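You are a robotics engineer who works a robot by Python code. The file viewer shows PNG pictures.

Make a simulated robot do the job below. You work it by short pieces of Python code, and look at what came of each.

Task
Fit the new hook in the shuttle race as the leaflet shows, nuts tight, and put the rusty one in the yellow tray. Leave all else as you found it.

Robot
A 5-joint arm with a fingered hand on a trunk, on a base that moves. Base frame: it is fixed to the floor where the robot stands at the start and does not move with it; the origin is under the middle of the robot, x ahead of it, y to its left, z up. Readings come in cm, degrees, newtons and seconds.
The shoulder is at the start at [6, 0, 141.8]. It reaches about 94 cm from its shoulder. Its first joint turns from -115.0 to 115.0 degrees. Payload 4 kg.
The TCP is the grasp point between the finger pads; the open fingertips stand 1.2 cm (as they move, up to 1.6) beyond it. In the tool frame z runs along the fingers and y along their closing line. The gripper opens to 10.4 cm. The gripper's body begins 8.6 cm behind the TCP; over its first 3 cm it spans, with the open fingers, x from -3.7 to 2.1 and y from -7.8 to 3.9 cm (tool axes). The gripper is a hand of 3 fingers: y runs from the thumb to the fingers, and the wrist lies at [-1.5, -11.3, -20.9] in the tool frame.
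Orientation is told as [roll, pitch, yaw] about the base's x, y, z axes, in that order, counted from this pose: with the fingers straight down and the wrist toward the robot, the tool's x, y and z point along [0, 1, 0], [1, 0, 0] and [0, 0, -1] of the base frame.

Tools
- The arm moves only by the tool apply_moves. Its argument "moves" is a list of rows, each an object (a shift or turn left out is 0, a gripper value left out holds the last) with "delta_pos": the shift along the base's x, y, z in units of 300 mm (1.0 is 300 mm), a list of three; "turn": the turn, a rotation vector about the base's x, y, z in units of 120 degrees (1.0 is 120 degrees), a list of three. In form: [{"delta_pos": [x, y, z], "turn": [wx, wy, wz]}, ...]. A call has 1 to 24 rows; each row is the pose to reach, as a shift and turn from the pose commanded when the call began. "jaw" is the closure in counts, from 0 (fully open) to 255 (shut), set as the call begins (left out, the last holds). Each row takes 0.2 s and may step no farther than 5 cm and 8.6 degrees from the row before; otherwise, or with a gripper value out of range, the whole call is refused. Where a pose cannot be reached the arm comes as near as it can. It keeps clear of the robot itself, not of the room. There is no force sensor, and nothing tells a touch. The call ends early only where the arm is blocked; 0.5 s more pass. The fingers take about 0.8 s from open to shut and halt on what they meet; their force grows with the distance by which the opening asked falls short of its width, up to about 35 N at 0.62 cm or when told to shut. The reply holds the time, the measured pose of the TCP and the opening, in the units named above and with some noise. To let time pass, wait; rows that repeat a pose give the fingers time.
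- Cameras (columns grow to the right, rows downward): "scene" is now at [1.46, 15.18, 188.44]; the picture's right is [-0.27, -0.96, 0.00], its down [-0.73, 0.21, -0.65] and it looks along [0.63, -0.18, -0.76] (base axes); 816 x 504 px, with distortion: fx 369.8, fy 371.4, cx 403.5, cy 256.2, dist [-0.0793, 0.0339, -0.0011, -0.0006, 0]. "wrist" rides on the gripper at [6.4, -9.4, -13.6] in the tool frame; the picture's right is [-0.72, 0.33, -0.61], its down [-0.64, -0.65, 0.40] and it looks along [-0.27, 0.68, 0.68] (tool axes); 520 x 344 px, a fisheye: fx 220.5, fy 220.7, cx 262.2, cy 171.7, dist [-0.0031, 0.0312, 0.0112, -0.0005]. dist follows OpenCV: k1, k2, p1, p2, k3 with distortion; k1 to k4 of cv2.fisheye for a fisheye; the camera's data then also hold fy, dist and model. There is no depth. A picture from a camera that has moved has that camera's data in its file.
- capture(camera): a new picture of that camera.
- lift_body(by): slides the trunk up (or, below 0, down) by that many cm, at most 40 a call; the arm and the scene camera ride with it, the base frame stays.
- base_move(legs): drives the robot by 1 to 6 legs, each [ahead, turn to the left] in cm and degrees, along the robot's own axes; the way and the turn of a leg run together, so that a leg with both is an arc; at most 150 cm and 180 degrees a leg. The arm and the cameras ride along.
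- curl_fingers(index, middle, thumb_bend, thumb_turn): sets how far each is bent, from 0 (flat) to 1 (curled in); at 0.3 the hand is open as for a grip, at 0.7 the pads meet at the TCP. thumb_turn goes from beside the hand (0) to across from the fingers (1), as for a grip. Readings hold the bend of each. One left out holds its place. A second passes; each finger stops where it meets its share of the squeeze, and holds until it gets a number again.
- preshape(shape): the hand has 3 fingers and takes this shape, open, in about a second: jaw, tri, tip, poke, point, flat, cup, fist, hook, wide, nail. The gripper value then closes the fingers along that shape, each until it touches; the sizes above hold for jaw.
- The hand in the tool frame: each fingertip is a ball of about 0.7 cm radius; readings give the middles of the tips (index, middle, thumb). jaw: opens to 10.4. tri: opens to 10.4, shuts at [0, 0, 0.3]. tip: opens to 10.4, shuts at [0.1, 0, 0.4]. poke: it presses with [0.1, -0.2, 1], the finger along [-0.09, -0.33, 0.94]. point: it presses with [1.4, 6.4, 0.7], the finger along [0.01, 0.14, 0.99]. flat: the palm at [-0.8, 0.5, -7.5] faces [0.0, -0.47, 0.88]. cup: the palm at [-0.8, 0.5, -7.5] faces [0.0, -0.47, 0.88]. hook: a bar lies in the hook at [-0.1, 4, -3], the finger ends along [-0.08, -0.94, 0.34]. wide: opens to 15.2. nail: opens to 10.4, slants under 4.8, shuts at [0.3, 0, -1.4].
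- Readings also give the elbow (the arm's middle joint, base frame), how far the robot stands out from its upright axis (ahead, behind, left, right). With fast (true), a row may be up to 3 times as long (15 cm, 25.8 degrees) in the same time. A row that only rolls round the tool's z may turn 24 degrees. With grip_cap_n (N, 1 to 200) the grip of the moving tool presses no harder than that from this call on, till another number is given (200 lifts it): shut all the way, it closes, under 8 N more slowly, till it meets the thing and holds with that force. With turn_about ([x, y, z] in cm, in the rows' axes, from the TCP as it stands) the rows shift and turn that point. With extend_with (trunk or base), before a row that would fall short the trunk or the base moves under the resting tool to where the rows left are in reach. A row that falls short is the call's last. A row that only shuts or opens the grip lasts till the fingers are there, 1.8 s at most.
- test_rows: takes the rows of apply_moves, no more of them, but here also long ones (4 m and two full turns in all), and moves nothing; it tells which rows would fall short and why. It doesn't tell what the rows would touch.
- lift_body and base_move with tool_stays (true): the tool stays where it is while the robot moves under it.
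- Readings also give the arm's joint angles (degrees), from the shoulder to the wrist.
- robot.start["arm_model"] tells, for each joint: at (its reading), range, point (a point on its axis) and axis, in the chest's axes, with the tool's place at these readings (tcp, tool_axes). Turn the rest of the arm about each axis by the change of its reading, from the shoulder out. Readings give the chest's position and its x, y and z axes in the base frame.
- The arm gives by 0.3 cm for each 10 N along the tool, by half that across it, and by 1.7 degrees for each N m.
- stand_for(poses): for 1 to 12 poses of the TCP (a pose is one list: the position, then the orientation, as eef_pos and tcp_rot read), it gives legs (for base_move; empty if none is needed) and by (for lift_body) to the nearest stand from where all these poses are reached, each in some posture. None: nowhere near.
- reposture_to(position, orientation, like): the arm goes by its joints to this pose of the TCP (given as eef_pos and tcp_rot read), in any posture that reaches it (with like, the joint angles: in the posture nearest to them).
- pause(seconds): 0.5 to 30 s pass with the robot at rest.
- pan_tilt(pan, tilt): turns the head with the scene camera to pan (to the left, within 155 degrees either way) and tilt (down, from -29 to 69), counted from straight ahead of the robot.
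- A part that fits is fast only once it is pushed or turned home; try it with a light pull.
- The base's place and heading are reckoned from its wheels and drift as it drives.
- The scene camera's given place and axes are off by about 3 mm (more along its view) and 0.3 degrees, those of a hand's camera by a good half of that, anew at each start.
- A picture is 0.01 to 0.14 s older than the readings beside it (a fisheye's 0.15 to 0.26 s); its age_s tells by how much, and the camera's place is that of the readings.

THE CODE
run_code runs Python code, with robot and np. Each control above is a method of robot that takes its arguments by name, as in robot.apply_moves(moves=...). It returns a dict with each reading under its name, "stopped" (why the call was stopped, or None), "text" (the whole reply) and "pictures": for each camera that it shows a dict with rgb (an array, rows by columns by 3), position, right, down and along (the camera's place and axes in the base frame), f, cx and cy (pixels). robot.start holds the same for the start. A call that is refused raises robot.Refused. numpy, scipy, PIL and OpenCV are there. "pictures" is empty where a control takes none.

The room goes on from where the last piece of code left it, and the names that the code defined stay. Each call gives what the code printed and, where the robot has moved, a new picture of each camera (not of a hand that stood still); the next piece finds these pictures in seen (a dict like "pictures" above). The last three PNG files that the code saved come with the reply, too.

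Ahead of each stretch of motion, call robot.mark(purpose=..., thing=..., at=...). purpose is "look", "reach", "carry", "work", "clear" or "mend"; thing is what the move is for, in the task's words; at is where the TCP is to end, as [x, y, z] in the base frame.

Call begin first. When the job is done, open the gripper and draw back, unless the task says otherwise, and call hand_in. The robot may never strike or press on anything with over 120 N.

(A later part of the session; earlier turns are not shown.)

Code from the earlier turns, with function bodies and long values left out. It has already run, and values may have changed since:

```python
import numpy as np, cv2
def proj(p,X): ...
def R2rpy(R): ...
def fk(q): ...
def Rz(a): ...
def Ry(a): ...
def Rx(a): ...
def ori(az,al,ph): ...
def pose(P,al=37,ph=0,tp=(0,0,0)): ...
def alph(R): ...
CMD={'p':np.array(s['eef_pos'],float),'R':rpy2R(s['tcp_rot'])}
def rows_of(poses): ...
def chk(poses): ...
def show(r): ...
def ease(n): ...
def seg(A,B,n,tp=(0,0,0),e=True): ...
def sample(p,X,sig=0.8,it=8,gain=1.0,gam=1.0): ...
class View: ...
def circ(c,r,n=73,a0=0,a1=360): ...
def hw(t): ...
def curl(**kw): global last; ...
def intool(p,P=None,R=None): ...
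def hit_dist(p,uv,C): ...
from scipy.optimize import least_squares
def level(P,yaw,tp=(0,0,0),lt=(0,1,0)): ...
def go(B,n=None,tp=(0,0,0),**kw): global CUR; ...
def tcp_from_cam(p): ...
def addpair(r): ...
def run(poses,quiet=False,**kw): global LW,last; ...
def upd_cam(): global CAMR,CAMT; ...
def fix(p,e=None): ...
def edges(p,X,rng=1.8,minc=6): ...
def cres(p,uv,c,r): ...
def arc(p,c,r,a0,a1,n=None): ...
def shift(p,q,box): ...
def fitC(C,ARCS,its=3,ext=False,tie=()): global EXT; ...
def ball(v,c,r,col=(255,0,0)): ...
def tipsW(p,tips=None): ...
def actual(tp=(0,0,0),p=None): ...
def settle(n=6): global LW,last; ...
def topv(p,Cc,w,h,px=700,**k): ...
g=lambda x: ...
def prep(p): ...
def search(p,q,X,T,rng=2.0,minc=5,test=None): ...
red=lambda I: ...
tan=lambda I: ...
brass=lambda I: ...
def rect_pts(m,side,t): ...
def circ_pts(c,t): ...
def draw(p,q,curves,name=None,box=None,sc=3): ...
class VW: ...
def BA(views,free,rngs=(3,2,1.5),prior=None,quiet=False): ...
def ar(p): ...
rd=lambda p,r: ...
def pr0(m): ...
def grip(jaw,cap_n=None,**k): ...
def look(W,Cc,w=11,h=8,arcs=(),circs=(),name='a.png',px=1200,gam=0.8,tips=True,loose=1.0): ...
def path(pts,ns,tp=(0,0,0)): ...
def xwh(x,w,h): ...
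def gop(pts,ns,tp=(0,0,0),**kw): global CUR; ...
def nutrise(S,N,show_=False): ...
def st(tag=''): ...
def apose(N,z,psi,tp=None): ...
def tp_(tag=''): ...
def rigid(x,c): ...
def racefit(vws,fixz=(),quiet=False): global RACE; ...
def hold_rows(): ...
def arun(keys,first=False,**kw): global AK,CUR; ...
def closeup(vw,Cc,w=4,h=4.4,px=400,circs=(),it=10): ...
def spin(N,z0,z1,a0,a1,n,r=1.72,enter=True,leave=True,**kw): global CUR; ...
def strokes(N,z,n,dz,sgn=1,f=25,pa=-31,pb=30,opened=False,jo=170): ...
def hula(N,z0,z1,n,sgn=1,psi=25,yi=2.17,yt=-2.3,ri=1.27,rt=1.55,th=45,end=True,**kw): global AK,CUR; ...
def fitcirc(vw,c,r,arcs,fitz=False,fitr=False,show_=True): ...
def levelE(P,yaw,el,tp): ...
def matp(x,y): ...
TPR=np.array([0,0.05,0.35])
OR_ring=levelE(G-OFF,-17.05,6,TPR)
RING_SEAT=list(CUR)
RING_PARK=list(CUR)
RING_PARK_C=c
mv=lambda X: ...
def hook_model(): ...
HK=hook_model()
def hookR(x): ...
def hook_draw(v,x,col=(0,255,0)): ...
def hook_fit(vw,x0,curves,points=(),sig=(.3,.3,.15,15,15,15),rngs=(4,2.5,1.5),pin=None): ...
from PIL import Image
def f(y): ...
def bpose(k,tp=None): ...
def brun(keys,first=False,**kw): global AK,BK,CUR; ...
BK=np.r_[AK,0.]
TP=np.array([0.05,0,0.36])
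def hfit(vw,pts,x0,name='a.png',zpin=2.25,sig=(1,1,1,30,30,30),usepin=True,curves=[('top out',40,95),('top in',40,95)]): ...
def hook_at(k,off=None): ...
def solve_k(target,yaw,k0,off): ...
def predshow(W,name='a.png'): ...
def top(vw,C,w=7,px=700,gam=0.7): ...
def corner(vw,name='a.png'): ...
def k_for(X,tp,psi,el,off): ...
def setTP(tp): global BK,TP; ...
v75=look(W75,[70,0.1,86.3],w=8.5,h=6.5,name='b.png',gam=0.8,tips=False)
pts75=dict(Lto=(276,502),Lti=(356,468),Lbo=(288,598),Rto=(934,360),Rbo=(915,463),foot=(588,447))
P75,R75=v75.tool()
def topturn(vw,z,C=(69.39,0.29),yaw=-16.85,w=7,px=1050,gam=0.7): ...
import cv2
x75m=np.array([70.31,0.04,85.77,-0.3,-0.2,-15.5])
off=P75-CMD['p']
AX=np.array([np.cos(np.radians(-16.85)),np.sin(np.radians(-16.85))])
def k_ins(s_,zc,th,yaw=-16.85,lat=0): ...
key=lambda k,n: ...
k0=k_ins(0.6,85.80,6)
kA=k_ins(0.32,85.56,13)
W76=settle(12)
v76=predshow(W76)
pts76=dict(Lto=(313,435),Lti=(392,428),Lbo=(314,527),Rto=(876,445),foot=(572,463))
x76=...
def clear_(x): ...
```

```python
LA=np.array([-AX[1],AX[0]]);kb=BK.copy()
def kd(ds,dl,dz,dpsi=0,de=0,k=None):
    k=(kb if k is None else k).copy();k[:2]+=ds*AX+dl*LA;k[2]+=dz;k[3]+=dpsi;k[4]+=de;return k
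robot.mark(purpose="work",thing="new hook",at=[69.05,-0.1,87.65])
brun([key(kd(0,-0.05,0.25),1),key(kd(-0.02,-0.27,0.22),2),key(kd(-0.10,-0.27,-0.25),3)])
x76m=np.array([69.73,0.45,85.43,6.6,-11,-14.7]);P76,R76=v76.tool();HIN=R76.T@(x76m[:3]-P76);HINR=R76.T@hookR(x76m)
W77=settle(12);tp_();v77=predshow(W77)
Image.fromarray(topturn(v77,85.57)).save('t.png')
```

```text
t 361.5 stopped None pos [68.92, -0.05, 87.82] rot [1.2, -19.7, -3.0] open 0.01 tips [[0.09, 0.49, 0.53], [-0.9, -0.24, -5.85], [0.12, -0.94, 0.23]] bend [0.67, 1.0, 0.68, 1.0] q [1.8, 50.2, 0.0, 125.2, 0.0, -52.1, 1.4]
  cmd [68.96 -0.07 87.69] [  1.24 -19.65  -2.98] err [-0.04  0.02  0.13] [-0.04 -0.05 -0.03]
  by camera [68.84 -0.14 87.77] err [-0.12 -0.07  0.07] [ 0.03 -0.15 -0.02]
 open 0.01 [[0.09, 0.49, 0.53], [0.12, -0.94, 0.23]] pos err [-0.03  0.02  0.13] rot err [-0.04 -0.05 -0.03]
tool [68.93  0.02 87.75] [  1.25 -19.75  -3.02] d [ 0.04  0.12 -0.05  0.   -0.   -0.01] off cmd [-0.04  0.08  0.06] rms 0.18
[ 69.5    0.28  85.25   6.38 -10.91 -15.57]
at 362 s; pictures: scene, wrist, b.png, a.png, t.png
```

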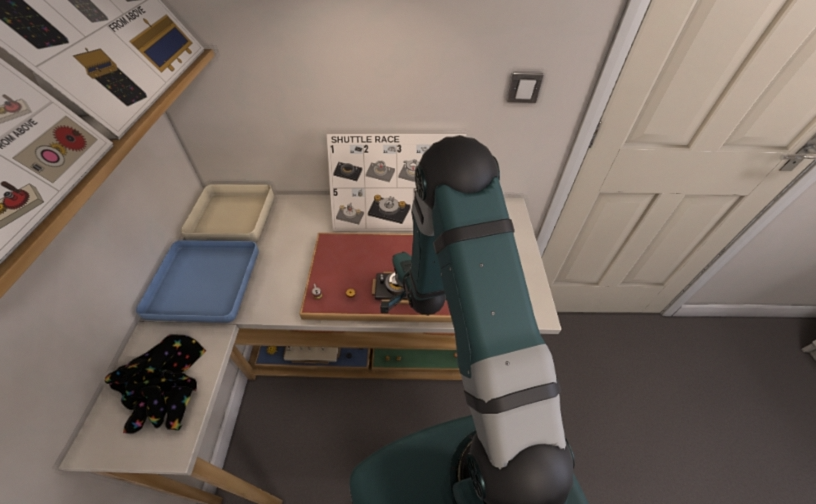

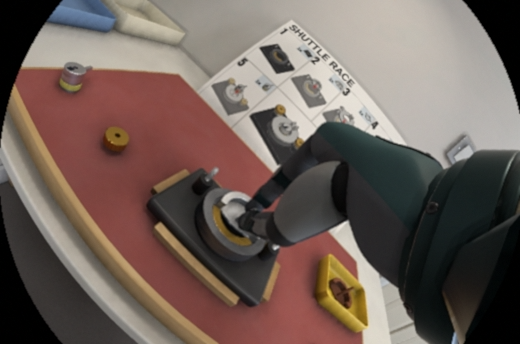

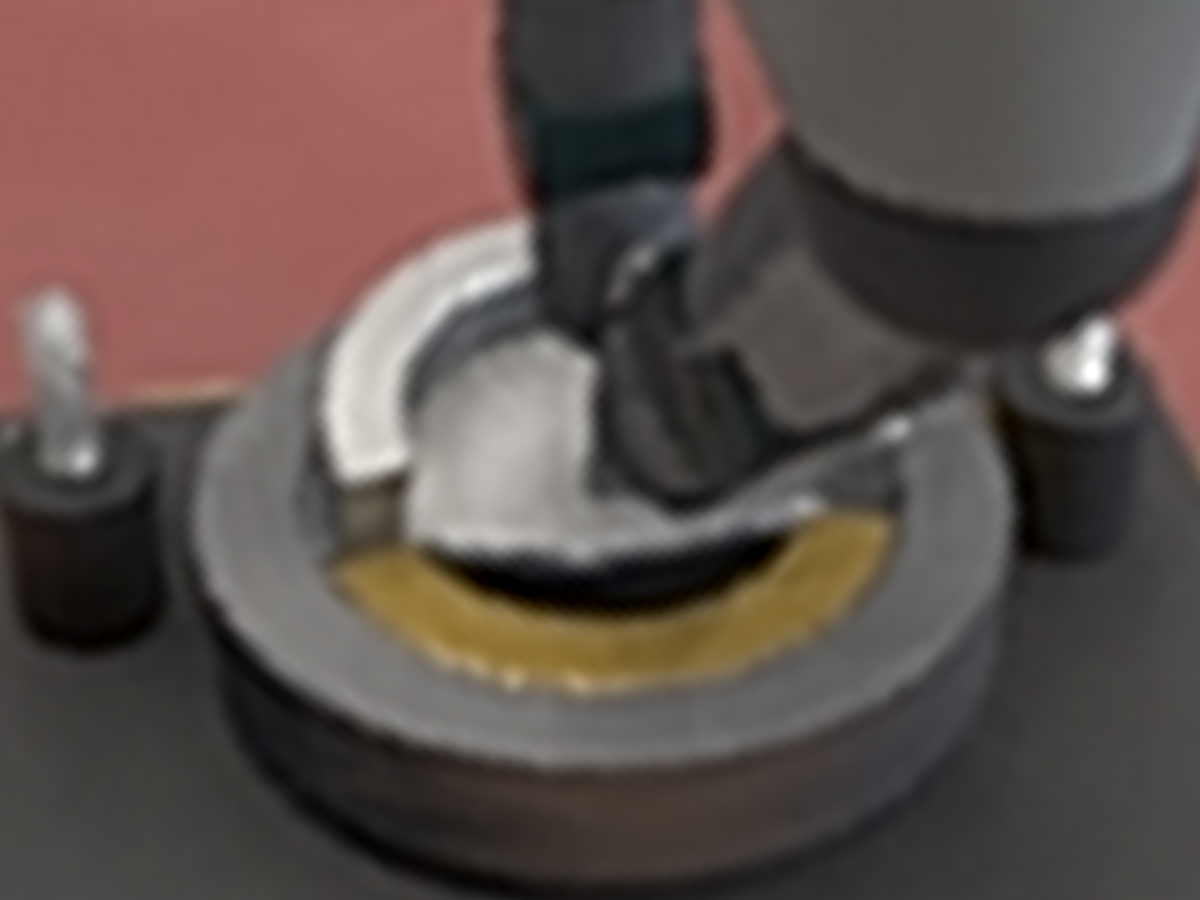

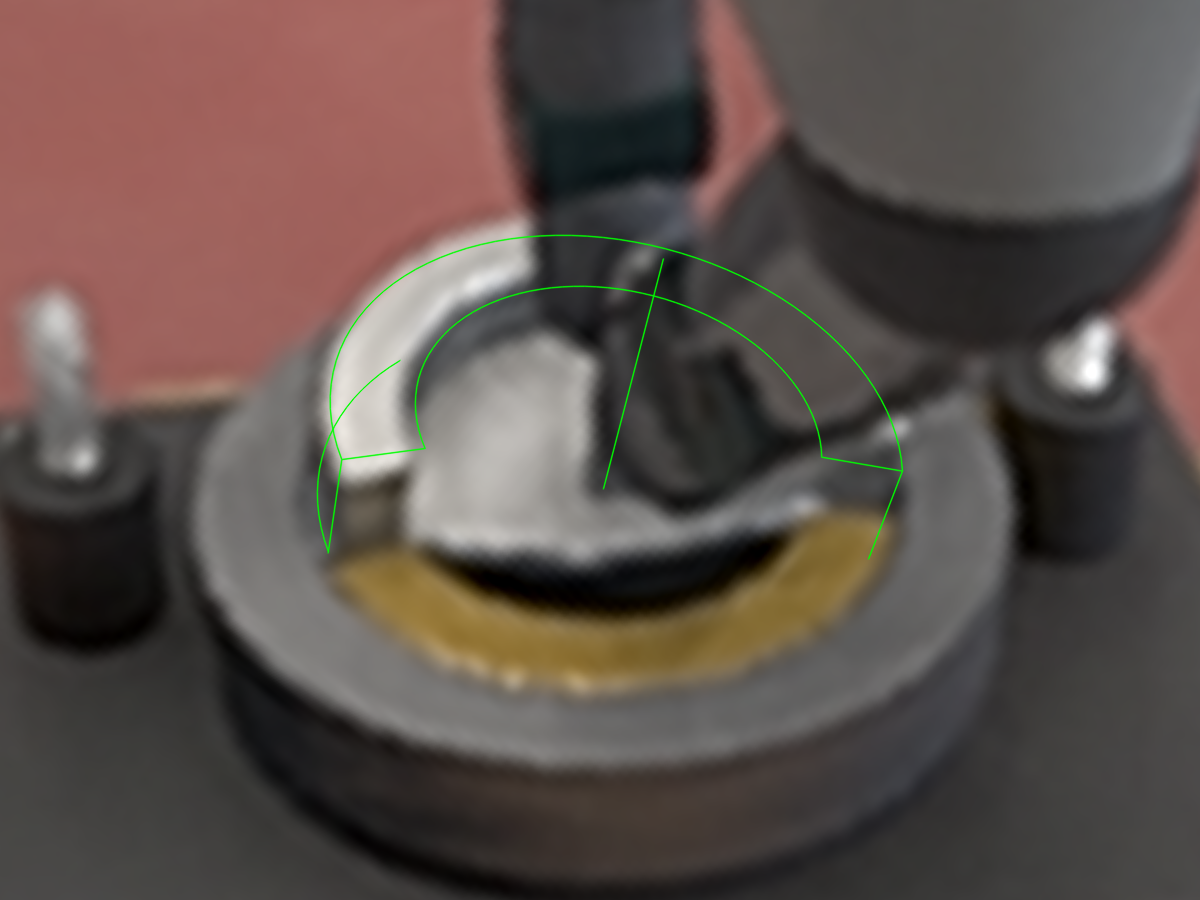

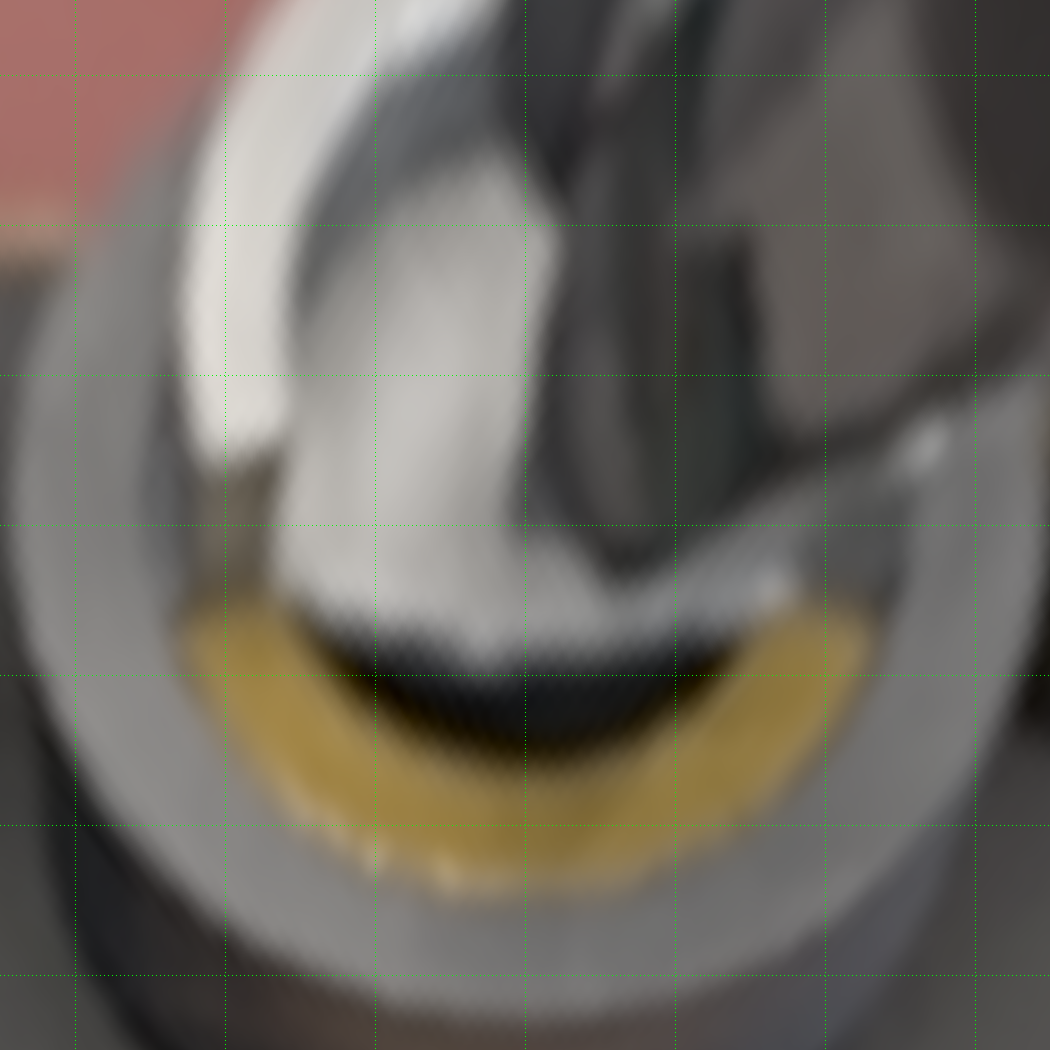

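```python
pts77=dict(Lto=(340,488),Lti=(410,471),Rto=(908,435),foot=(602,485))
x77=hfit(v77,pts77,[69.55,0.25,85.35,0,-14,-15],sig=(1,1,.1,20,10,30),usepin=False,name='c.png',curves=[('top out',10,90),('top in',20,90)])
clear_(x77)
View(v77.pic(),[68.9,-1.0,85.7],4.5,h=3.2,px=1100,gam=0.7).save('a.png')
```

```text
hook [69.39, 0.29, 85.38, 0.66, -10.15, -12.64] +- [0.14, 0.09, 0.1, 2.72, 3.51, 2.51] med 0.46
hook [69.49, 0.25, 85.39, -0.36, -13.07, -12.73] +- [0.12, 0.06, 0.08, 1.96, 1.21, 1.8] med 0.62
pinch [68.85  0.13 87.32] in hook [-0.16 -0.17  2.02] axis in tool [ 0.02  0.12 -0.99] lowest 85.19569815312671
s,lat 0.10912235443399075 -0.006668809959702559
102 z 85.4 r 2.36 | 90 z 85.51 r 2.37 | 60 z 85.76 r 2.4 | 30 z 85.92 r 2.42 | 0 z 85.94 r 2.43 | -30 z 85.82 r 2.45 | -60 z 85.58 r 2.45 | -90 z 85.3 r 2.41 | -102 z 85.2 r 2.38 | 
corner 1 s -0.42 lat 1.59 z 85.37
corner -1 s -0.17 lat -1.66 z 85.22
at 362 s; pictures: c.png, a.png
```

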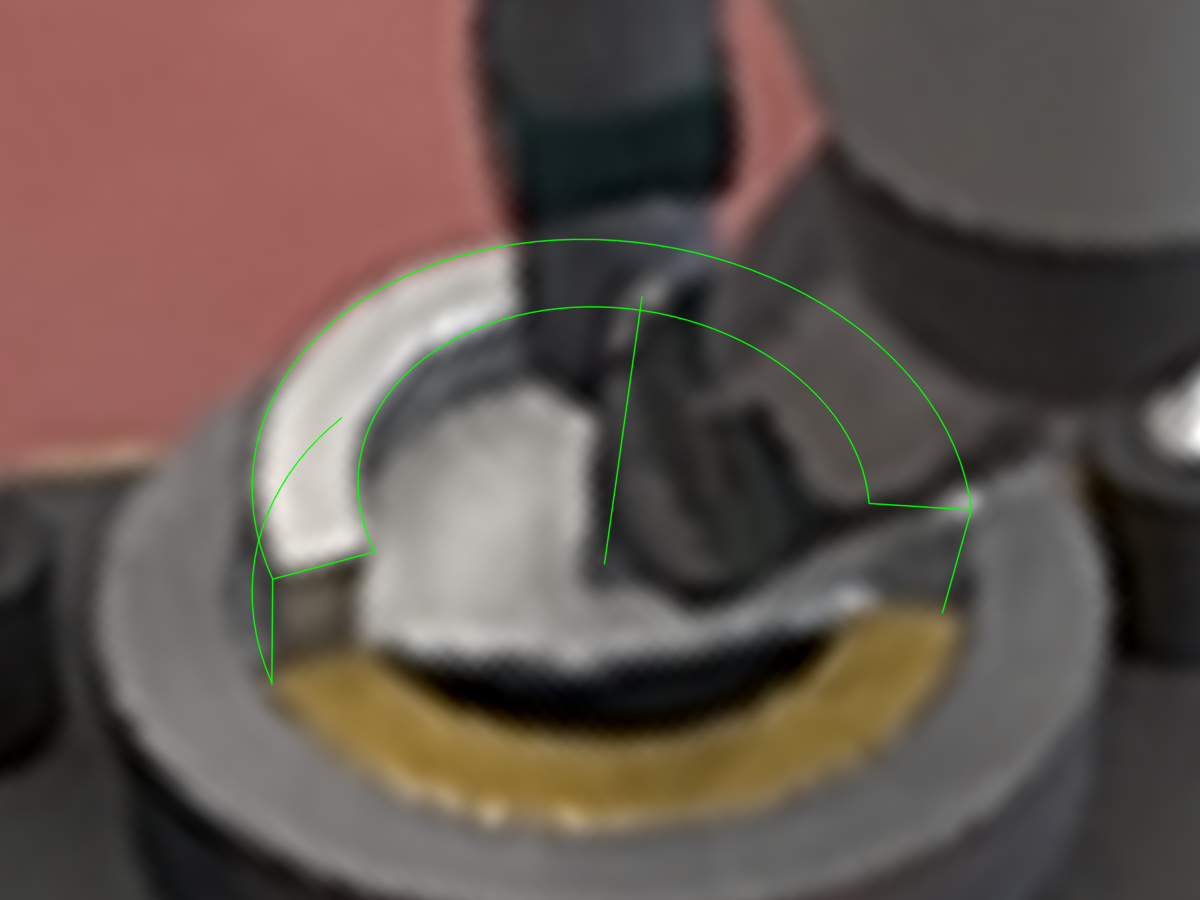

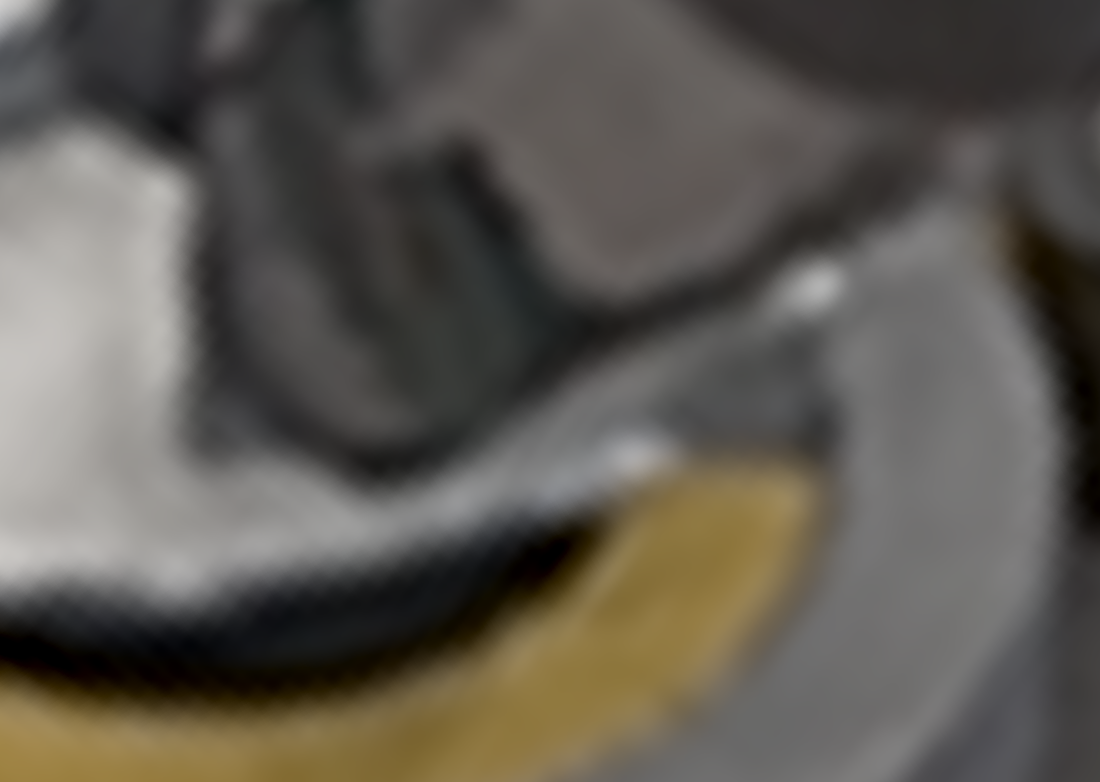

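```python
def drv(z=85.57):
    t=np.radians(np.linspace(90,236.3,50));c=np.array([69.39,0.29])
    a=np.c_[c[0]+1.68*np.cos(t),c[1]+1.68*np.sin(t),np.full(50,z)];b=np.c_[c[0]+2.42*np.cos(t),c[1]+2.42*np.sin(t),np.full(50,z)]
    return np.vstack([a,b[::-1],a[:1]])
rows=[]
for C in ([68.6,-1.3,85.7],[69.3,2.0,85.7]):
    ims=[]
    for vw in (v75,v76,v77):
        v=View(vw.pic(),C,2.6,h=2.4,px=520,gam=0.7);v.line(drv());v.save('t.png');ims.append(np.array(Image.open('t.png').convert('RGB')))
    rows.append(np.hstack(ims))
Image.fromarray(np.vstack(rows)).save('t.png')
```

```text
at 362 s; pictures: t.png
```

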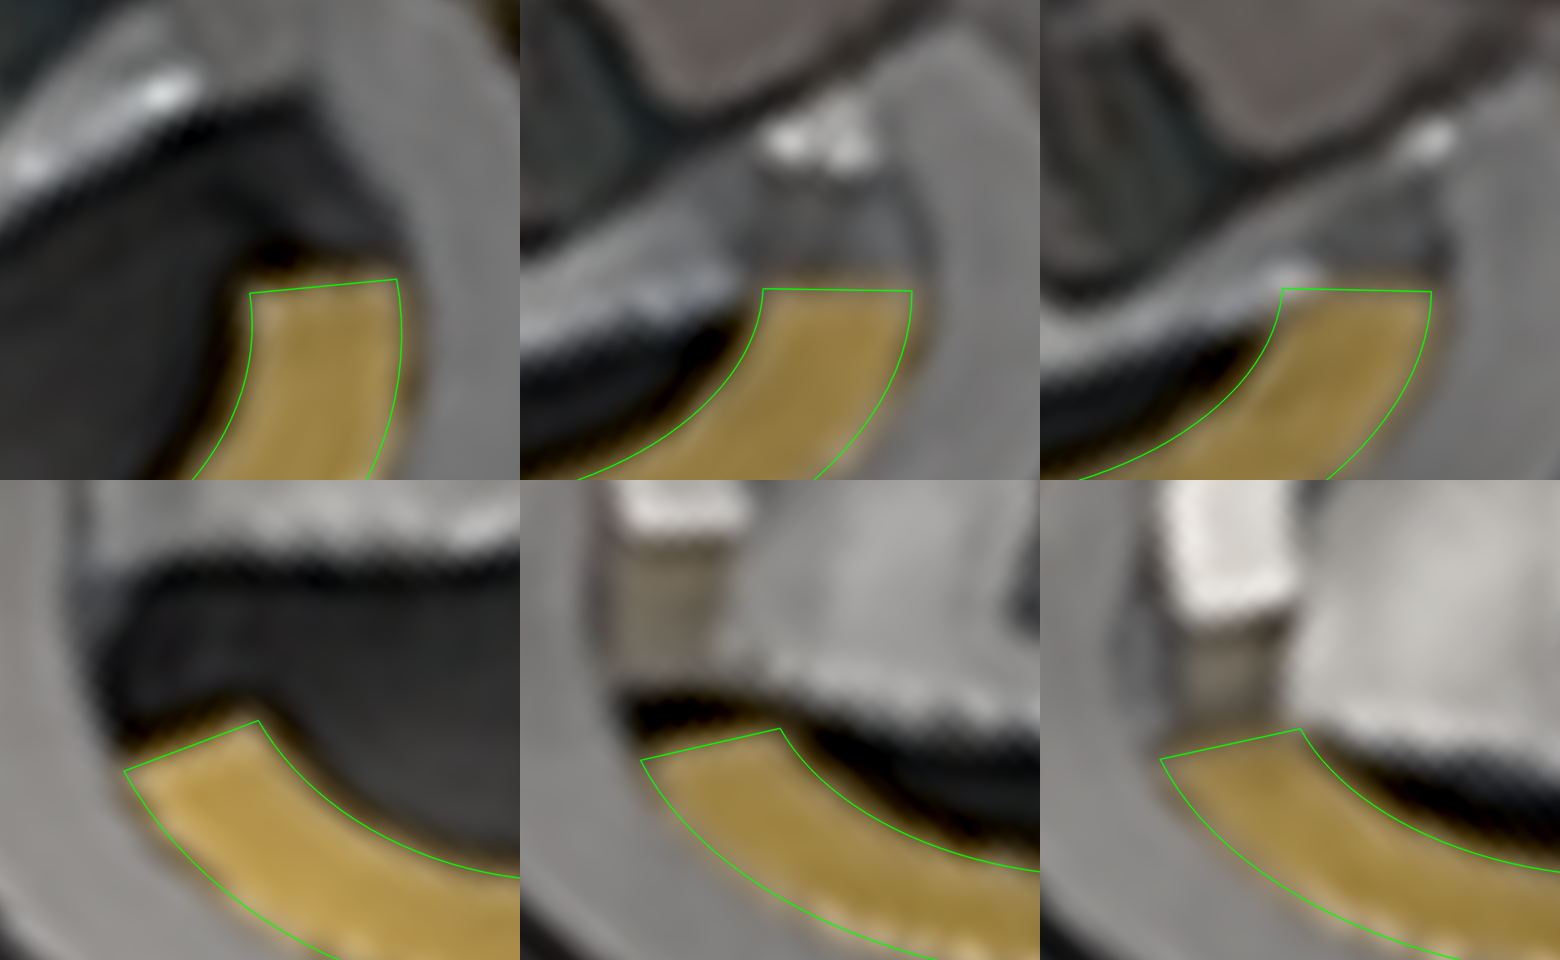

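```python
kb=BK.copy()
robot.mark(purpose="work",thing="new hook",at=[69.05,0.0,87.55])
brun([key(kd(0.03,0.02,0.12),1),key(kd(0.13,0.08,0.12,1.5),2),key(kd(0.08,0.08,-0.18,1.5),2)])
P77,R77=v77.tool();HIN=R77.T@(x77[:3]-P77);HINR=R77.T@hookR(x77)
W78=settle(12);tp_();v78=predshow(W78)
def corners(vws):
    rows=[]
    for C in ([68.6,-1.3,85.7],[69.3,2.0,85.7]):
        ims=[]
        for vw in vws:
            v=View(vw.pic(),C,2.6,h=2.4,px=520,gam=0.7);v.line(drv());v.save('t.png');ims.append(np.array(Image.open('t.png').convert('RGB')))
        rows.append(np.hstack(ims))
    Image.fromarray(np.vstack(rows)).save('t.png')
corners([v77,v78])
```

```text
t 363.3 stopped None pos [68.97, -0.01, 87.66] rot [-0.9, -19.7, -0.7] open 0.01 tips [[0.24, 0.46, 0.4], [-0.9, -0.24, -5.85], [0.2, -1.02, 0.31]] bend [0.69, 1.0, 0.68, 1.0] q [1.6, 50.4, 0.0, 124.8, 0.0, -52.0, -1.0]
  cmd [69.06 -0.01 87.51] [ -0.9  -19.65  -0.7 ] err [-0.09 -0.    0.15] [ 0.   -0.05  0.  ]
  by camera [69.01  0.11 87.58] err [-0.05  0.12  0.07] [ 0.04 -0.13 -0.01]
 open 0.01 [[0.24, 0.46, 0.4], [0.2, -1.02, 0.31]] pos err [-0.07  0.02  0.12] rot err [ 0.   -0.05  0.  ]
tool [69.02  0.04 87.59] [ -0.88 -19.75  -0.73] d [ 0.01 -0.03 -0.   -0.01 -0.01 -0.03] off cmd [-0.04  0.04  0.07] rms 0.21
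[ 69.58   0.21  85.22  -1.95 -12.92 -11.  ]
at 364 s; pictures: scene, wrist, b.png, a.png, t.png
```

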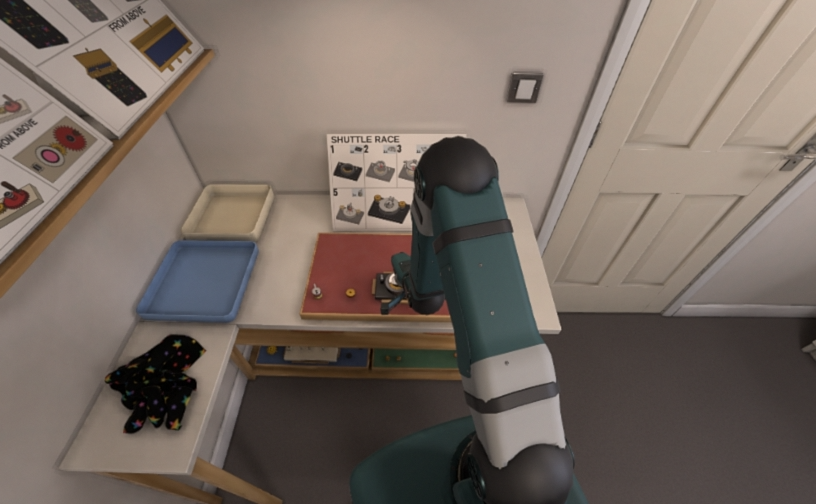

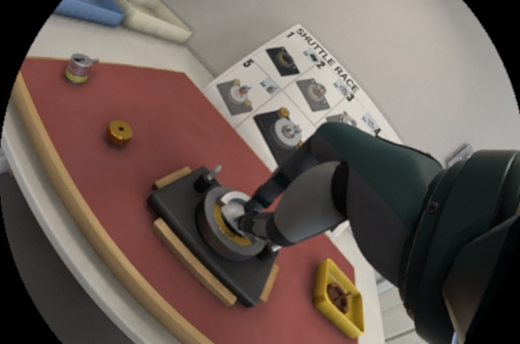

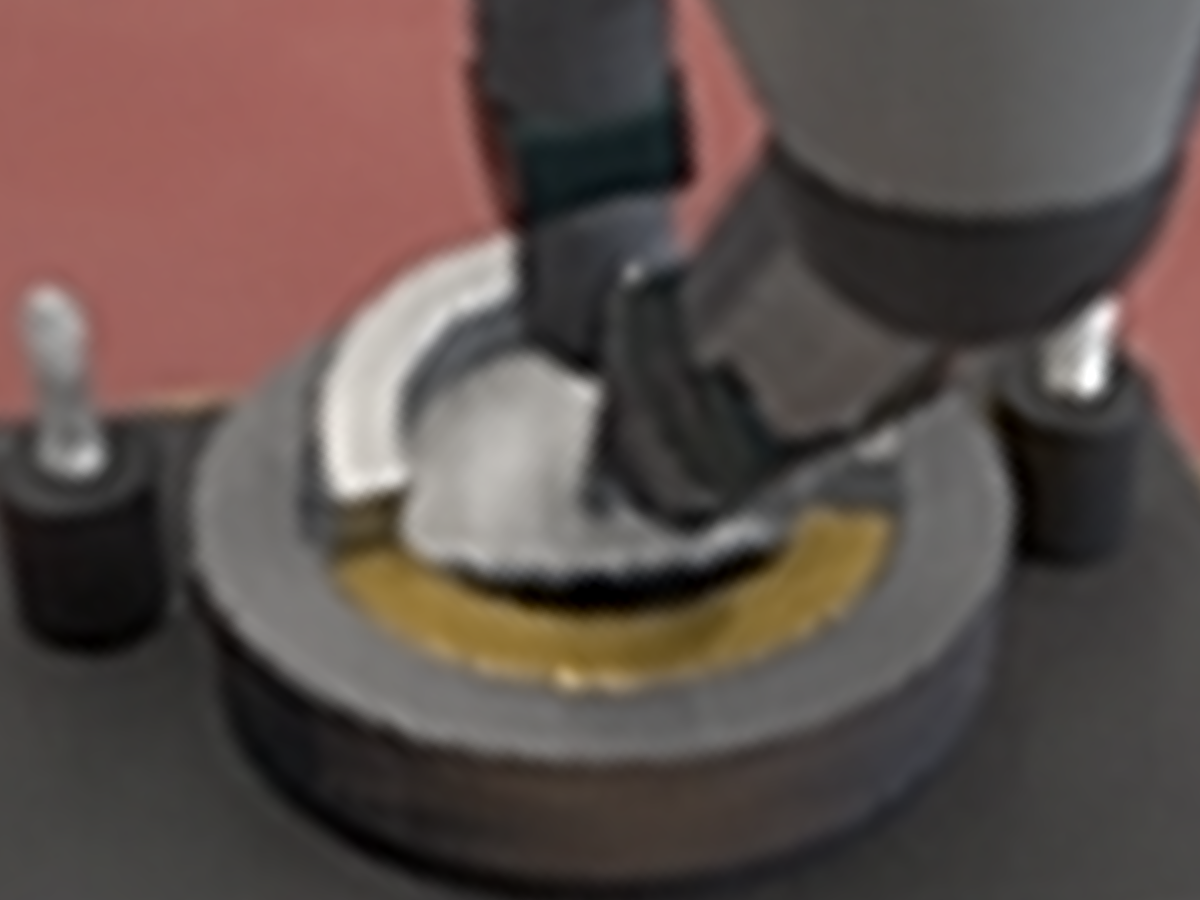

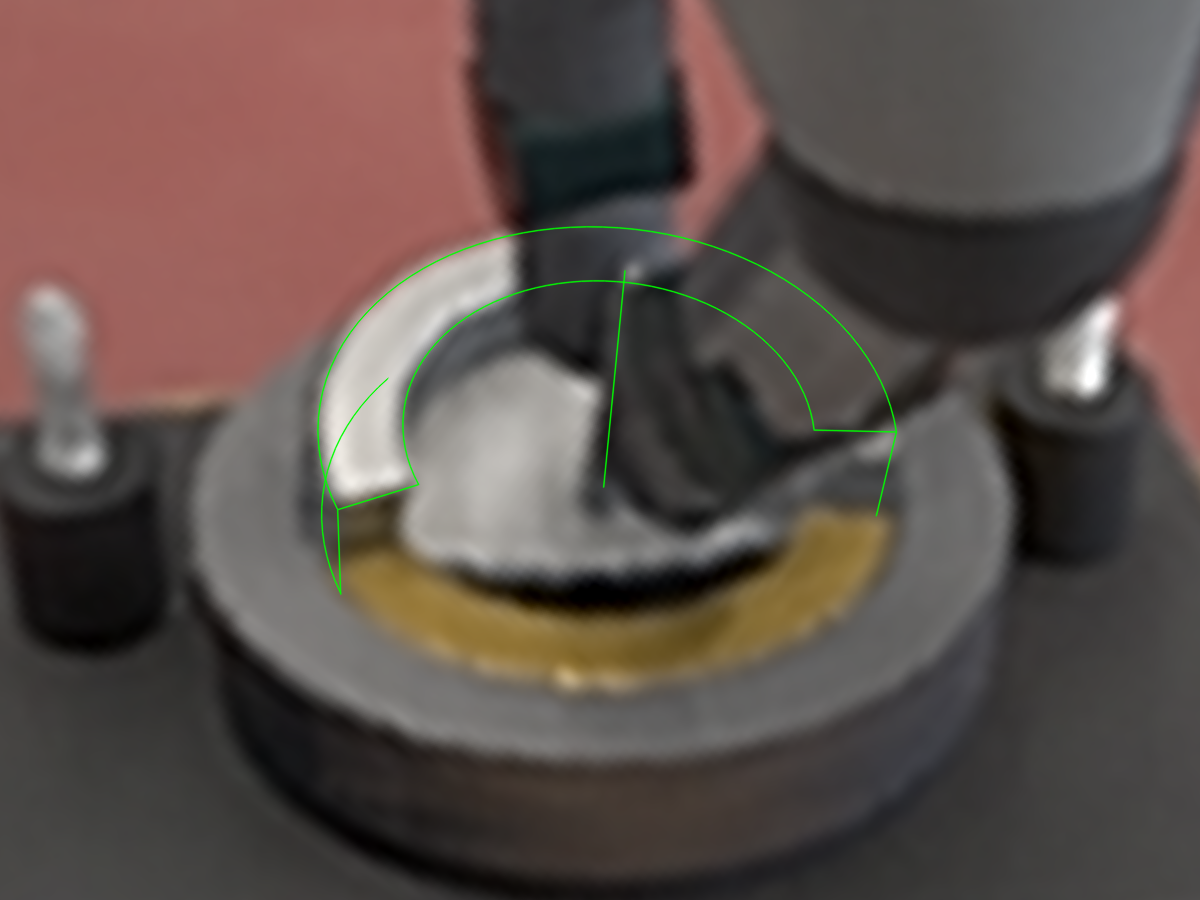

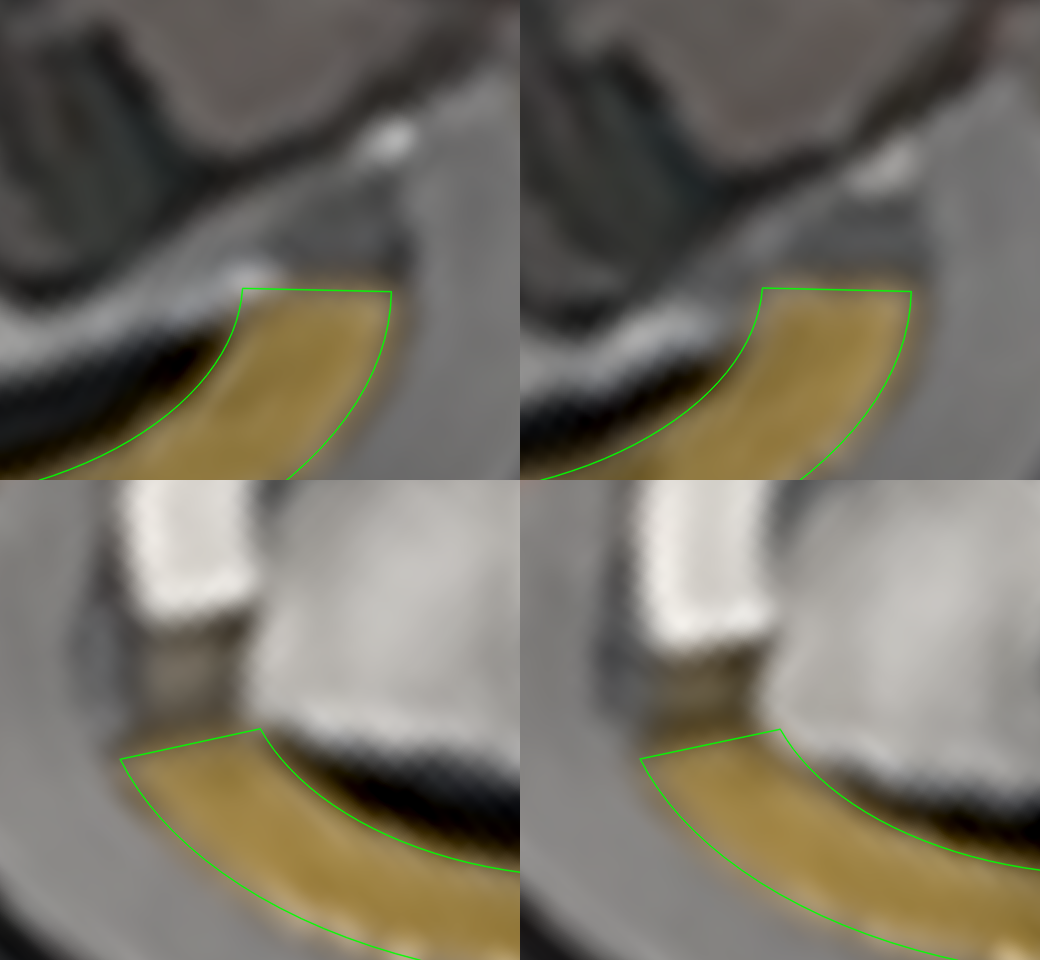

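```python
P78,R78=v78.tool();x78=np.array([69.52,0.24,85.2,-0.5,-13,-13.5]);HIN=R78.T@(x78[:3]-P78);HINR=R78.T@hookR(x78);off=P78-CMD['p']
kB=k_ins(0.05,85.05,6,yaw=-15,lat=0.06);kC=k_ins(0.04,84.85,2,yaw=-15,lat=0.06);kD=k_ins(0.04,84.55,0,yaw=-15,lat=0.06)
robot.mark(purpose="carry",thing="new hook",at=[kD[0],kD[1],kD[2]+.35])
brun([key(kB,3),key(kC,2),key(kD,2)])
W79=settle(12);tp_();v79=predshow(W79)
```

```text
[69.37  0.04 87.05 -1.11 12.56] [array([69.46,  0.33, 85.05]), np.float64(-13.65), array([-0.1 ,  0.  ,  0.99])]
[69.49  0.02 86.85 -1.58  8.68] [array([69.45,  0.33, 84.85]), np.float64(-14.14), array([-0.03, -0.01,  1.  ])]
[69.56  0.01 86.55 -1.83  6.74] [array([69.45,  0.33, 84.55]), np.float64(-14.39), array([-0.  , -0.01,  1.  ])]
t 365.7 stopped None pos [69.49, -0.05, 87.04] rot [0.2, -6.6, -1.9] open 0.01 tips [[0.24, 0.46, 0.4], [-0.83, -0.28, -5.45], [-0.02, -0.88, 0.28]] bend [0.69, 0.98, 0.69, 1.0] q [1.7, 47.6, 0.0, 118.6, 0.0, -29.9, 0.2]
  cmd [69.53  0.04 86.91] [ 0.17 -6.74 -1.79] err [-0.04 -0.09  0.13] [ 0.03  0.14 -0.11]
  by camera [69.48  0.11 86.9 ] err [-0.05  0.08 -0.01] [0.01 0.   0.04]
 open 0.01 [[0.18, 0.39, 0.38], [-0.06, -0.93, 0.14]] pos err [-0.04 -0.1   0.14] rot err [ 0.03  0.14 -0.11]
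tool [69.55 -0.03 86.98] [ 0.15 -6.68 -1.86] d [ 0.07 -0.05 -0.   -0.04 -0.02 -0.04] off cmd [ 0.02 -0.06  0.07] rms 0.16
[ 69.5    0.23  84.54   0.7    0.04 -14.46]
at 366 s; pictures: scene, wrist, b.png, a.png
```

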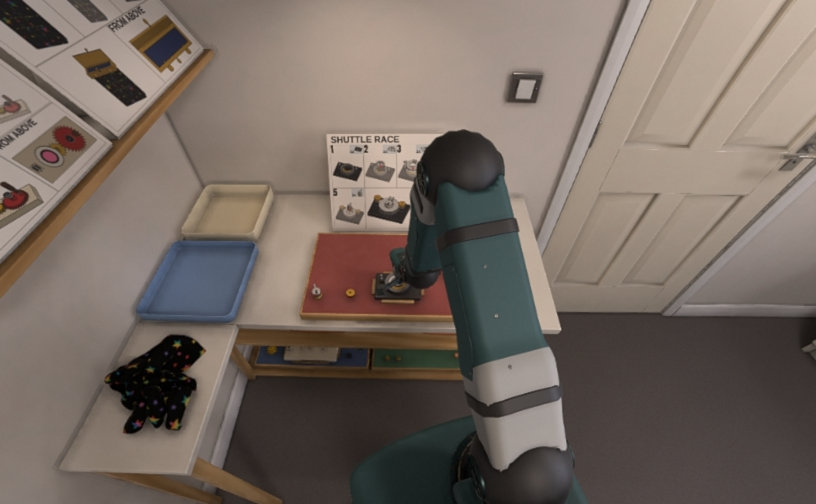

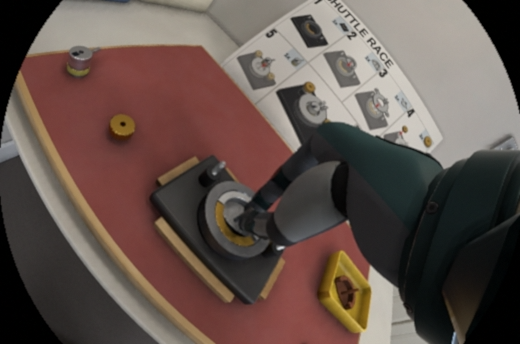

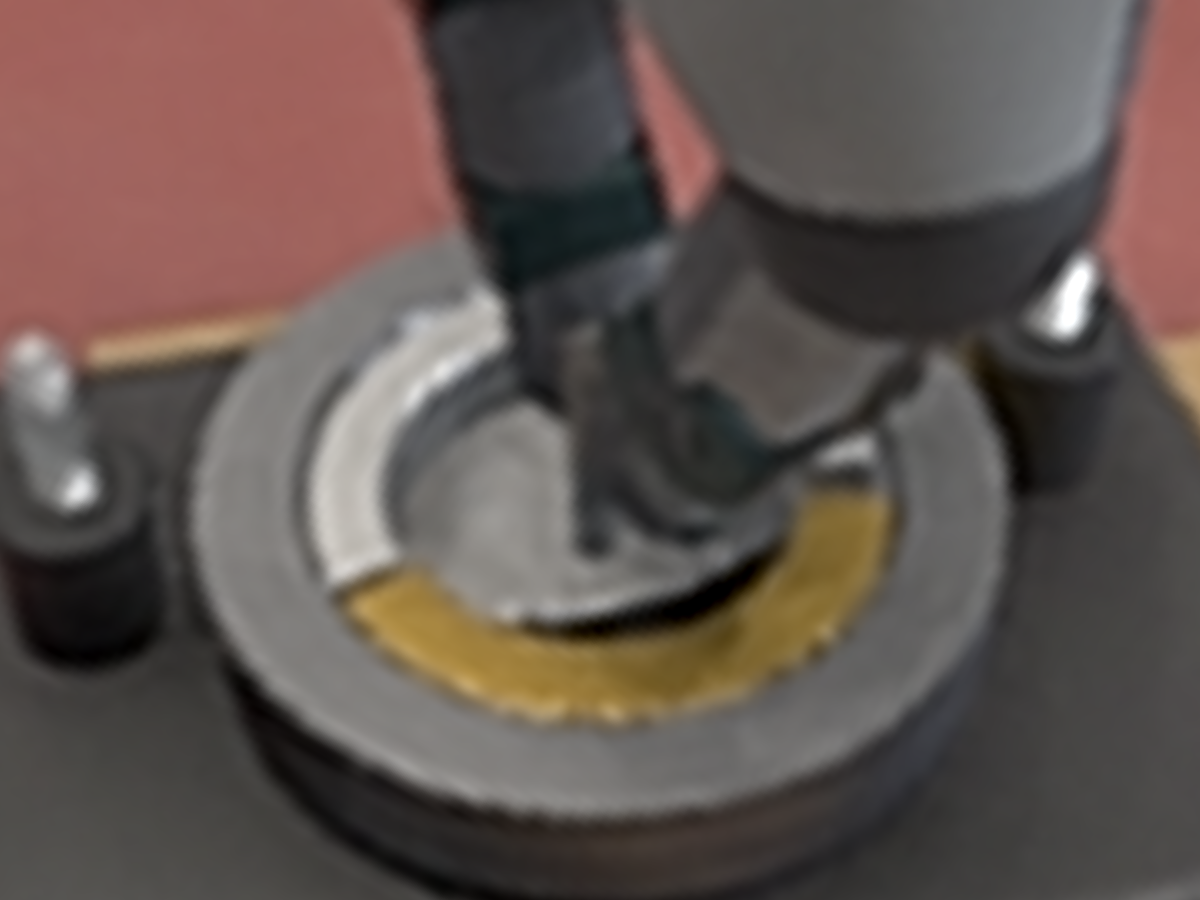

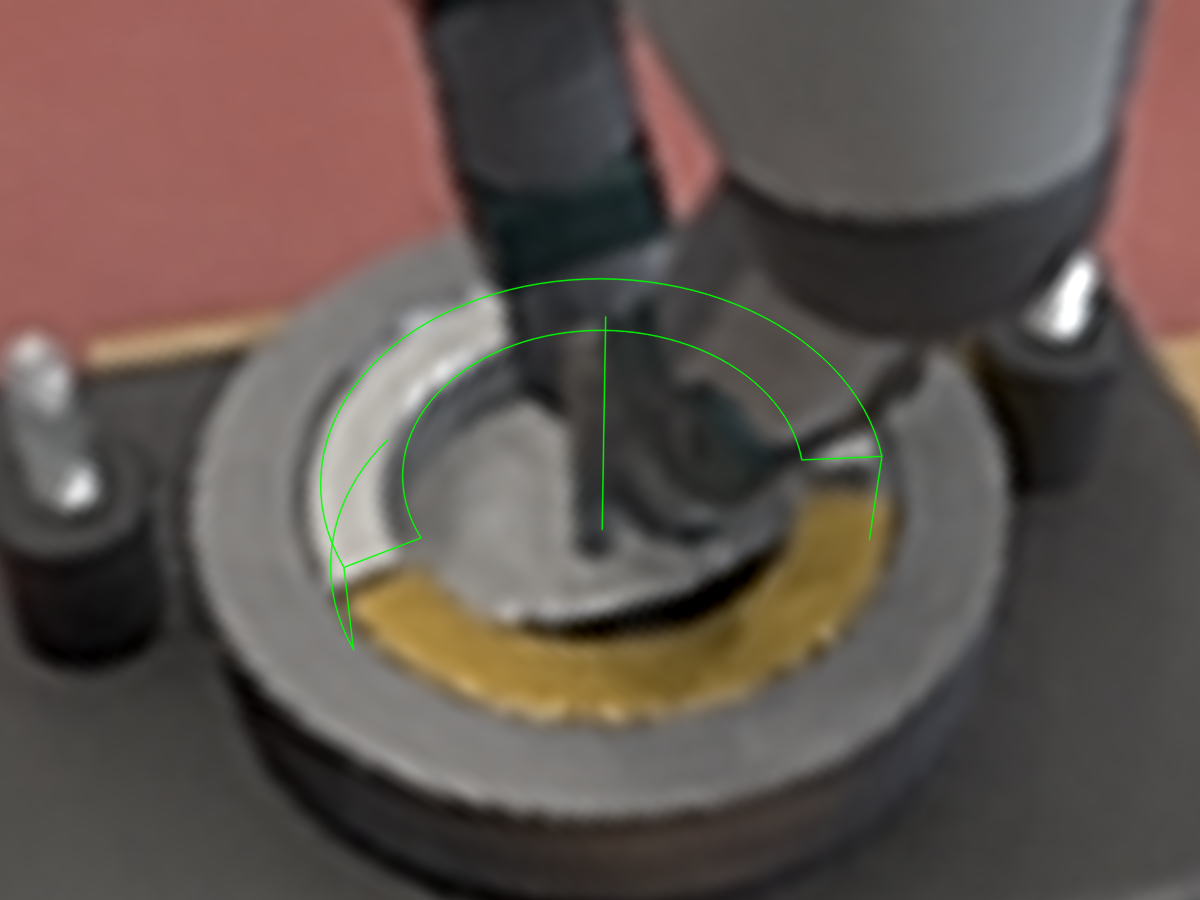

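```python
print(RING_PARK,RING_SEAT,RING_PARK_C,TPR,OR_ring)
robot.mark(purpose="clear",thing="new hook",at=[68.5,-1.5,90.5])
brun([(BK[:2],88.0,BK[3],7,2),((68.3,-1.8),90.2,-3,7,2)],first=True,jaw=222)
W80=settle(12);tp_()
v80=look(W80,[69.4,0.3,86.0],w=10,h=7.5,name='b.png',gam=0.8,tips=False)
Image.fromarray(topturn(v80,85.57)).save('t.png')
x80=hook_fit(v80,[69.39,0.29,84.46,0,0,-15],[('top out',-60,95),('top in',-60,95)],[],sig=(.15,.15,.15,5,5,1),rngs=(2,1.5))
v=View(v80.pic(),[69.4,0.3,86.0],10,h=7.5,px=1200,gam=0.8);hook_draw(v,[69.39,0.29,84.46,0,0,-15]*np.ones(6));v.save('a.png')
```

```text
[np.float64(57.46076931700497), np.float64(-16.02741432432134), np.float64(83.33000000000001), np.float64(44.61749598707664), np.float64(18.18954019214288)] [np.float64(69.39), np.float64(0.28), np.float64(86.36), np.float64(44.61749598707664), np.float64(18.18954019214288)] [ 57.77 -16.12  82.97] [0.   0.05 0.35] [44.62 18.19]
t 368.3 stopped None pos [68.11, -1.9, 90.57] rot [1.0, -7.2, -5.0] open 1.61 tips [[0.07, 1.39, 0.43], [-0.88, -0.38, -4.79], [-0.07, -1.51, 0.31]] bend [0.64, 0.93, 0.64, 1.0] q [3.9, 40.9, 0.0, 123.3, 0.0, -28.3, 1.4]
  cmd [68.27 -1.78 90.56] [ 1.17 -7.   -5.06] err [-0.16 -0.12  0.01] [-0.19 -0.19  0.04]
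  by camera [68.34 -1.92 90.62] err [ 0.07 -0.15  0.06] [-0.21 -0.22  0.09]
 open 1.61 [[0.07, 1.39, 0.43], [-0.07, -1.51, 0.31]] pos err [-0.17 -0.12  0.01] rot err [-0.29 -0.18  0.03]
tool [68.24 -1.86 90.59] [ 0.89 -7.19 -4.92] d [ 0.02  0.06 -0.01 -0.03  0.01  0.03] off cmd [-0.03 -0.08  0.03] rms 0.12
hook [69.54, 0.3, 84.46, -1.25, 4.39, -15.0] +- [0.1, 0.04, 0.12, 1.62, 1.66, 1.0] med 0.32
at 369 s; pictures: scene, wrist, b.png, t.png, a.png
```

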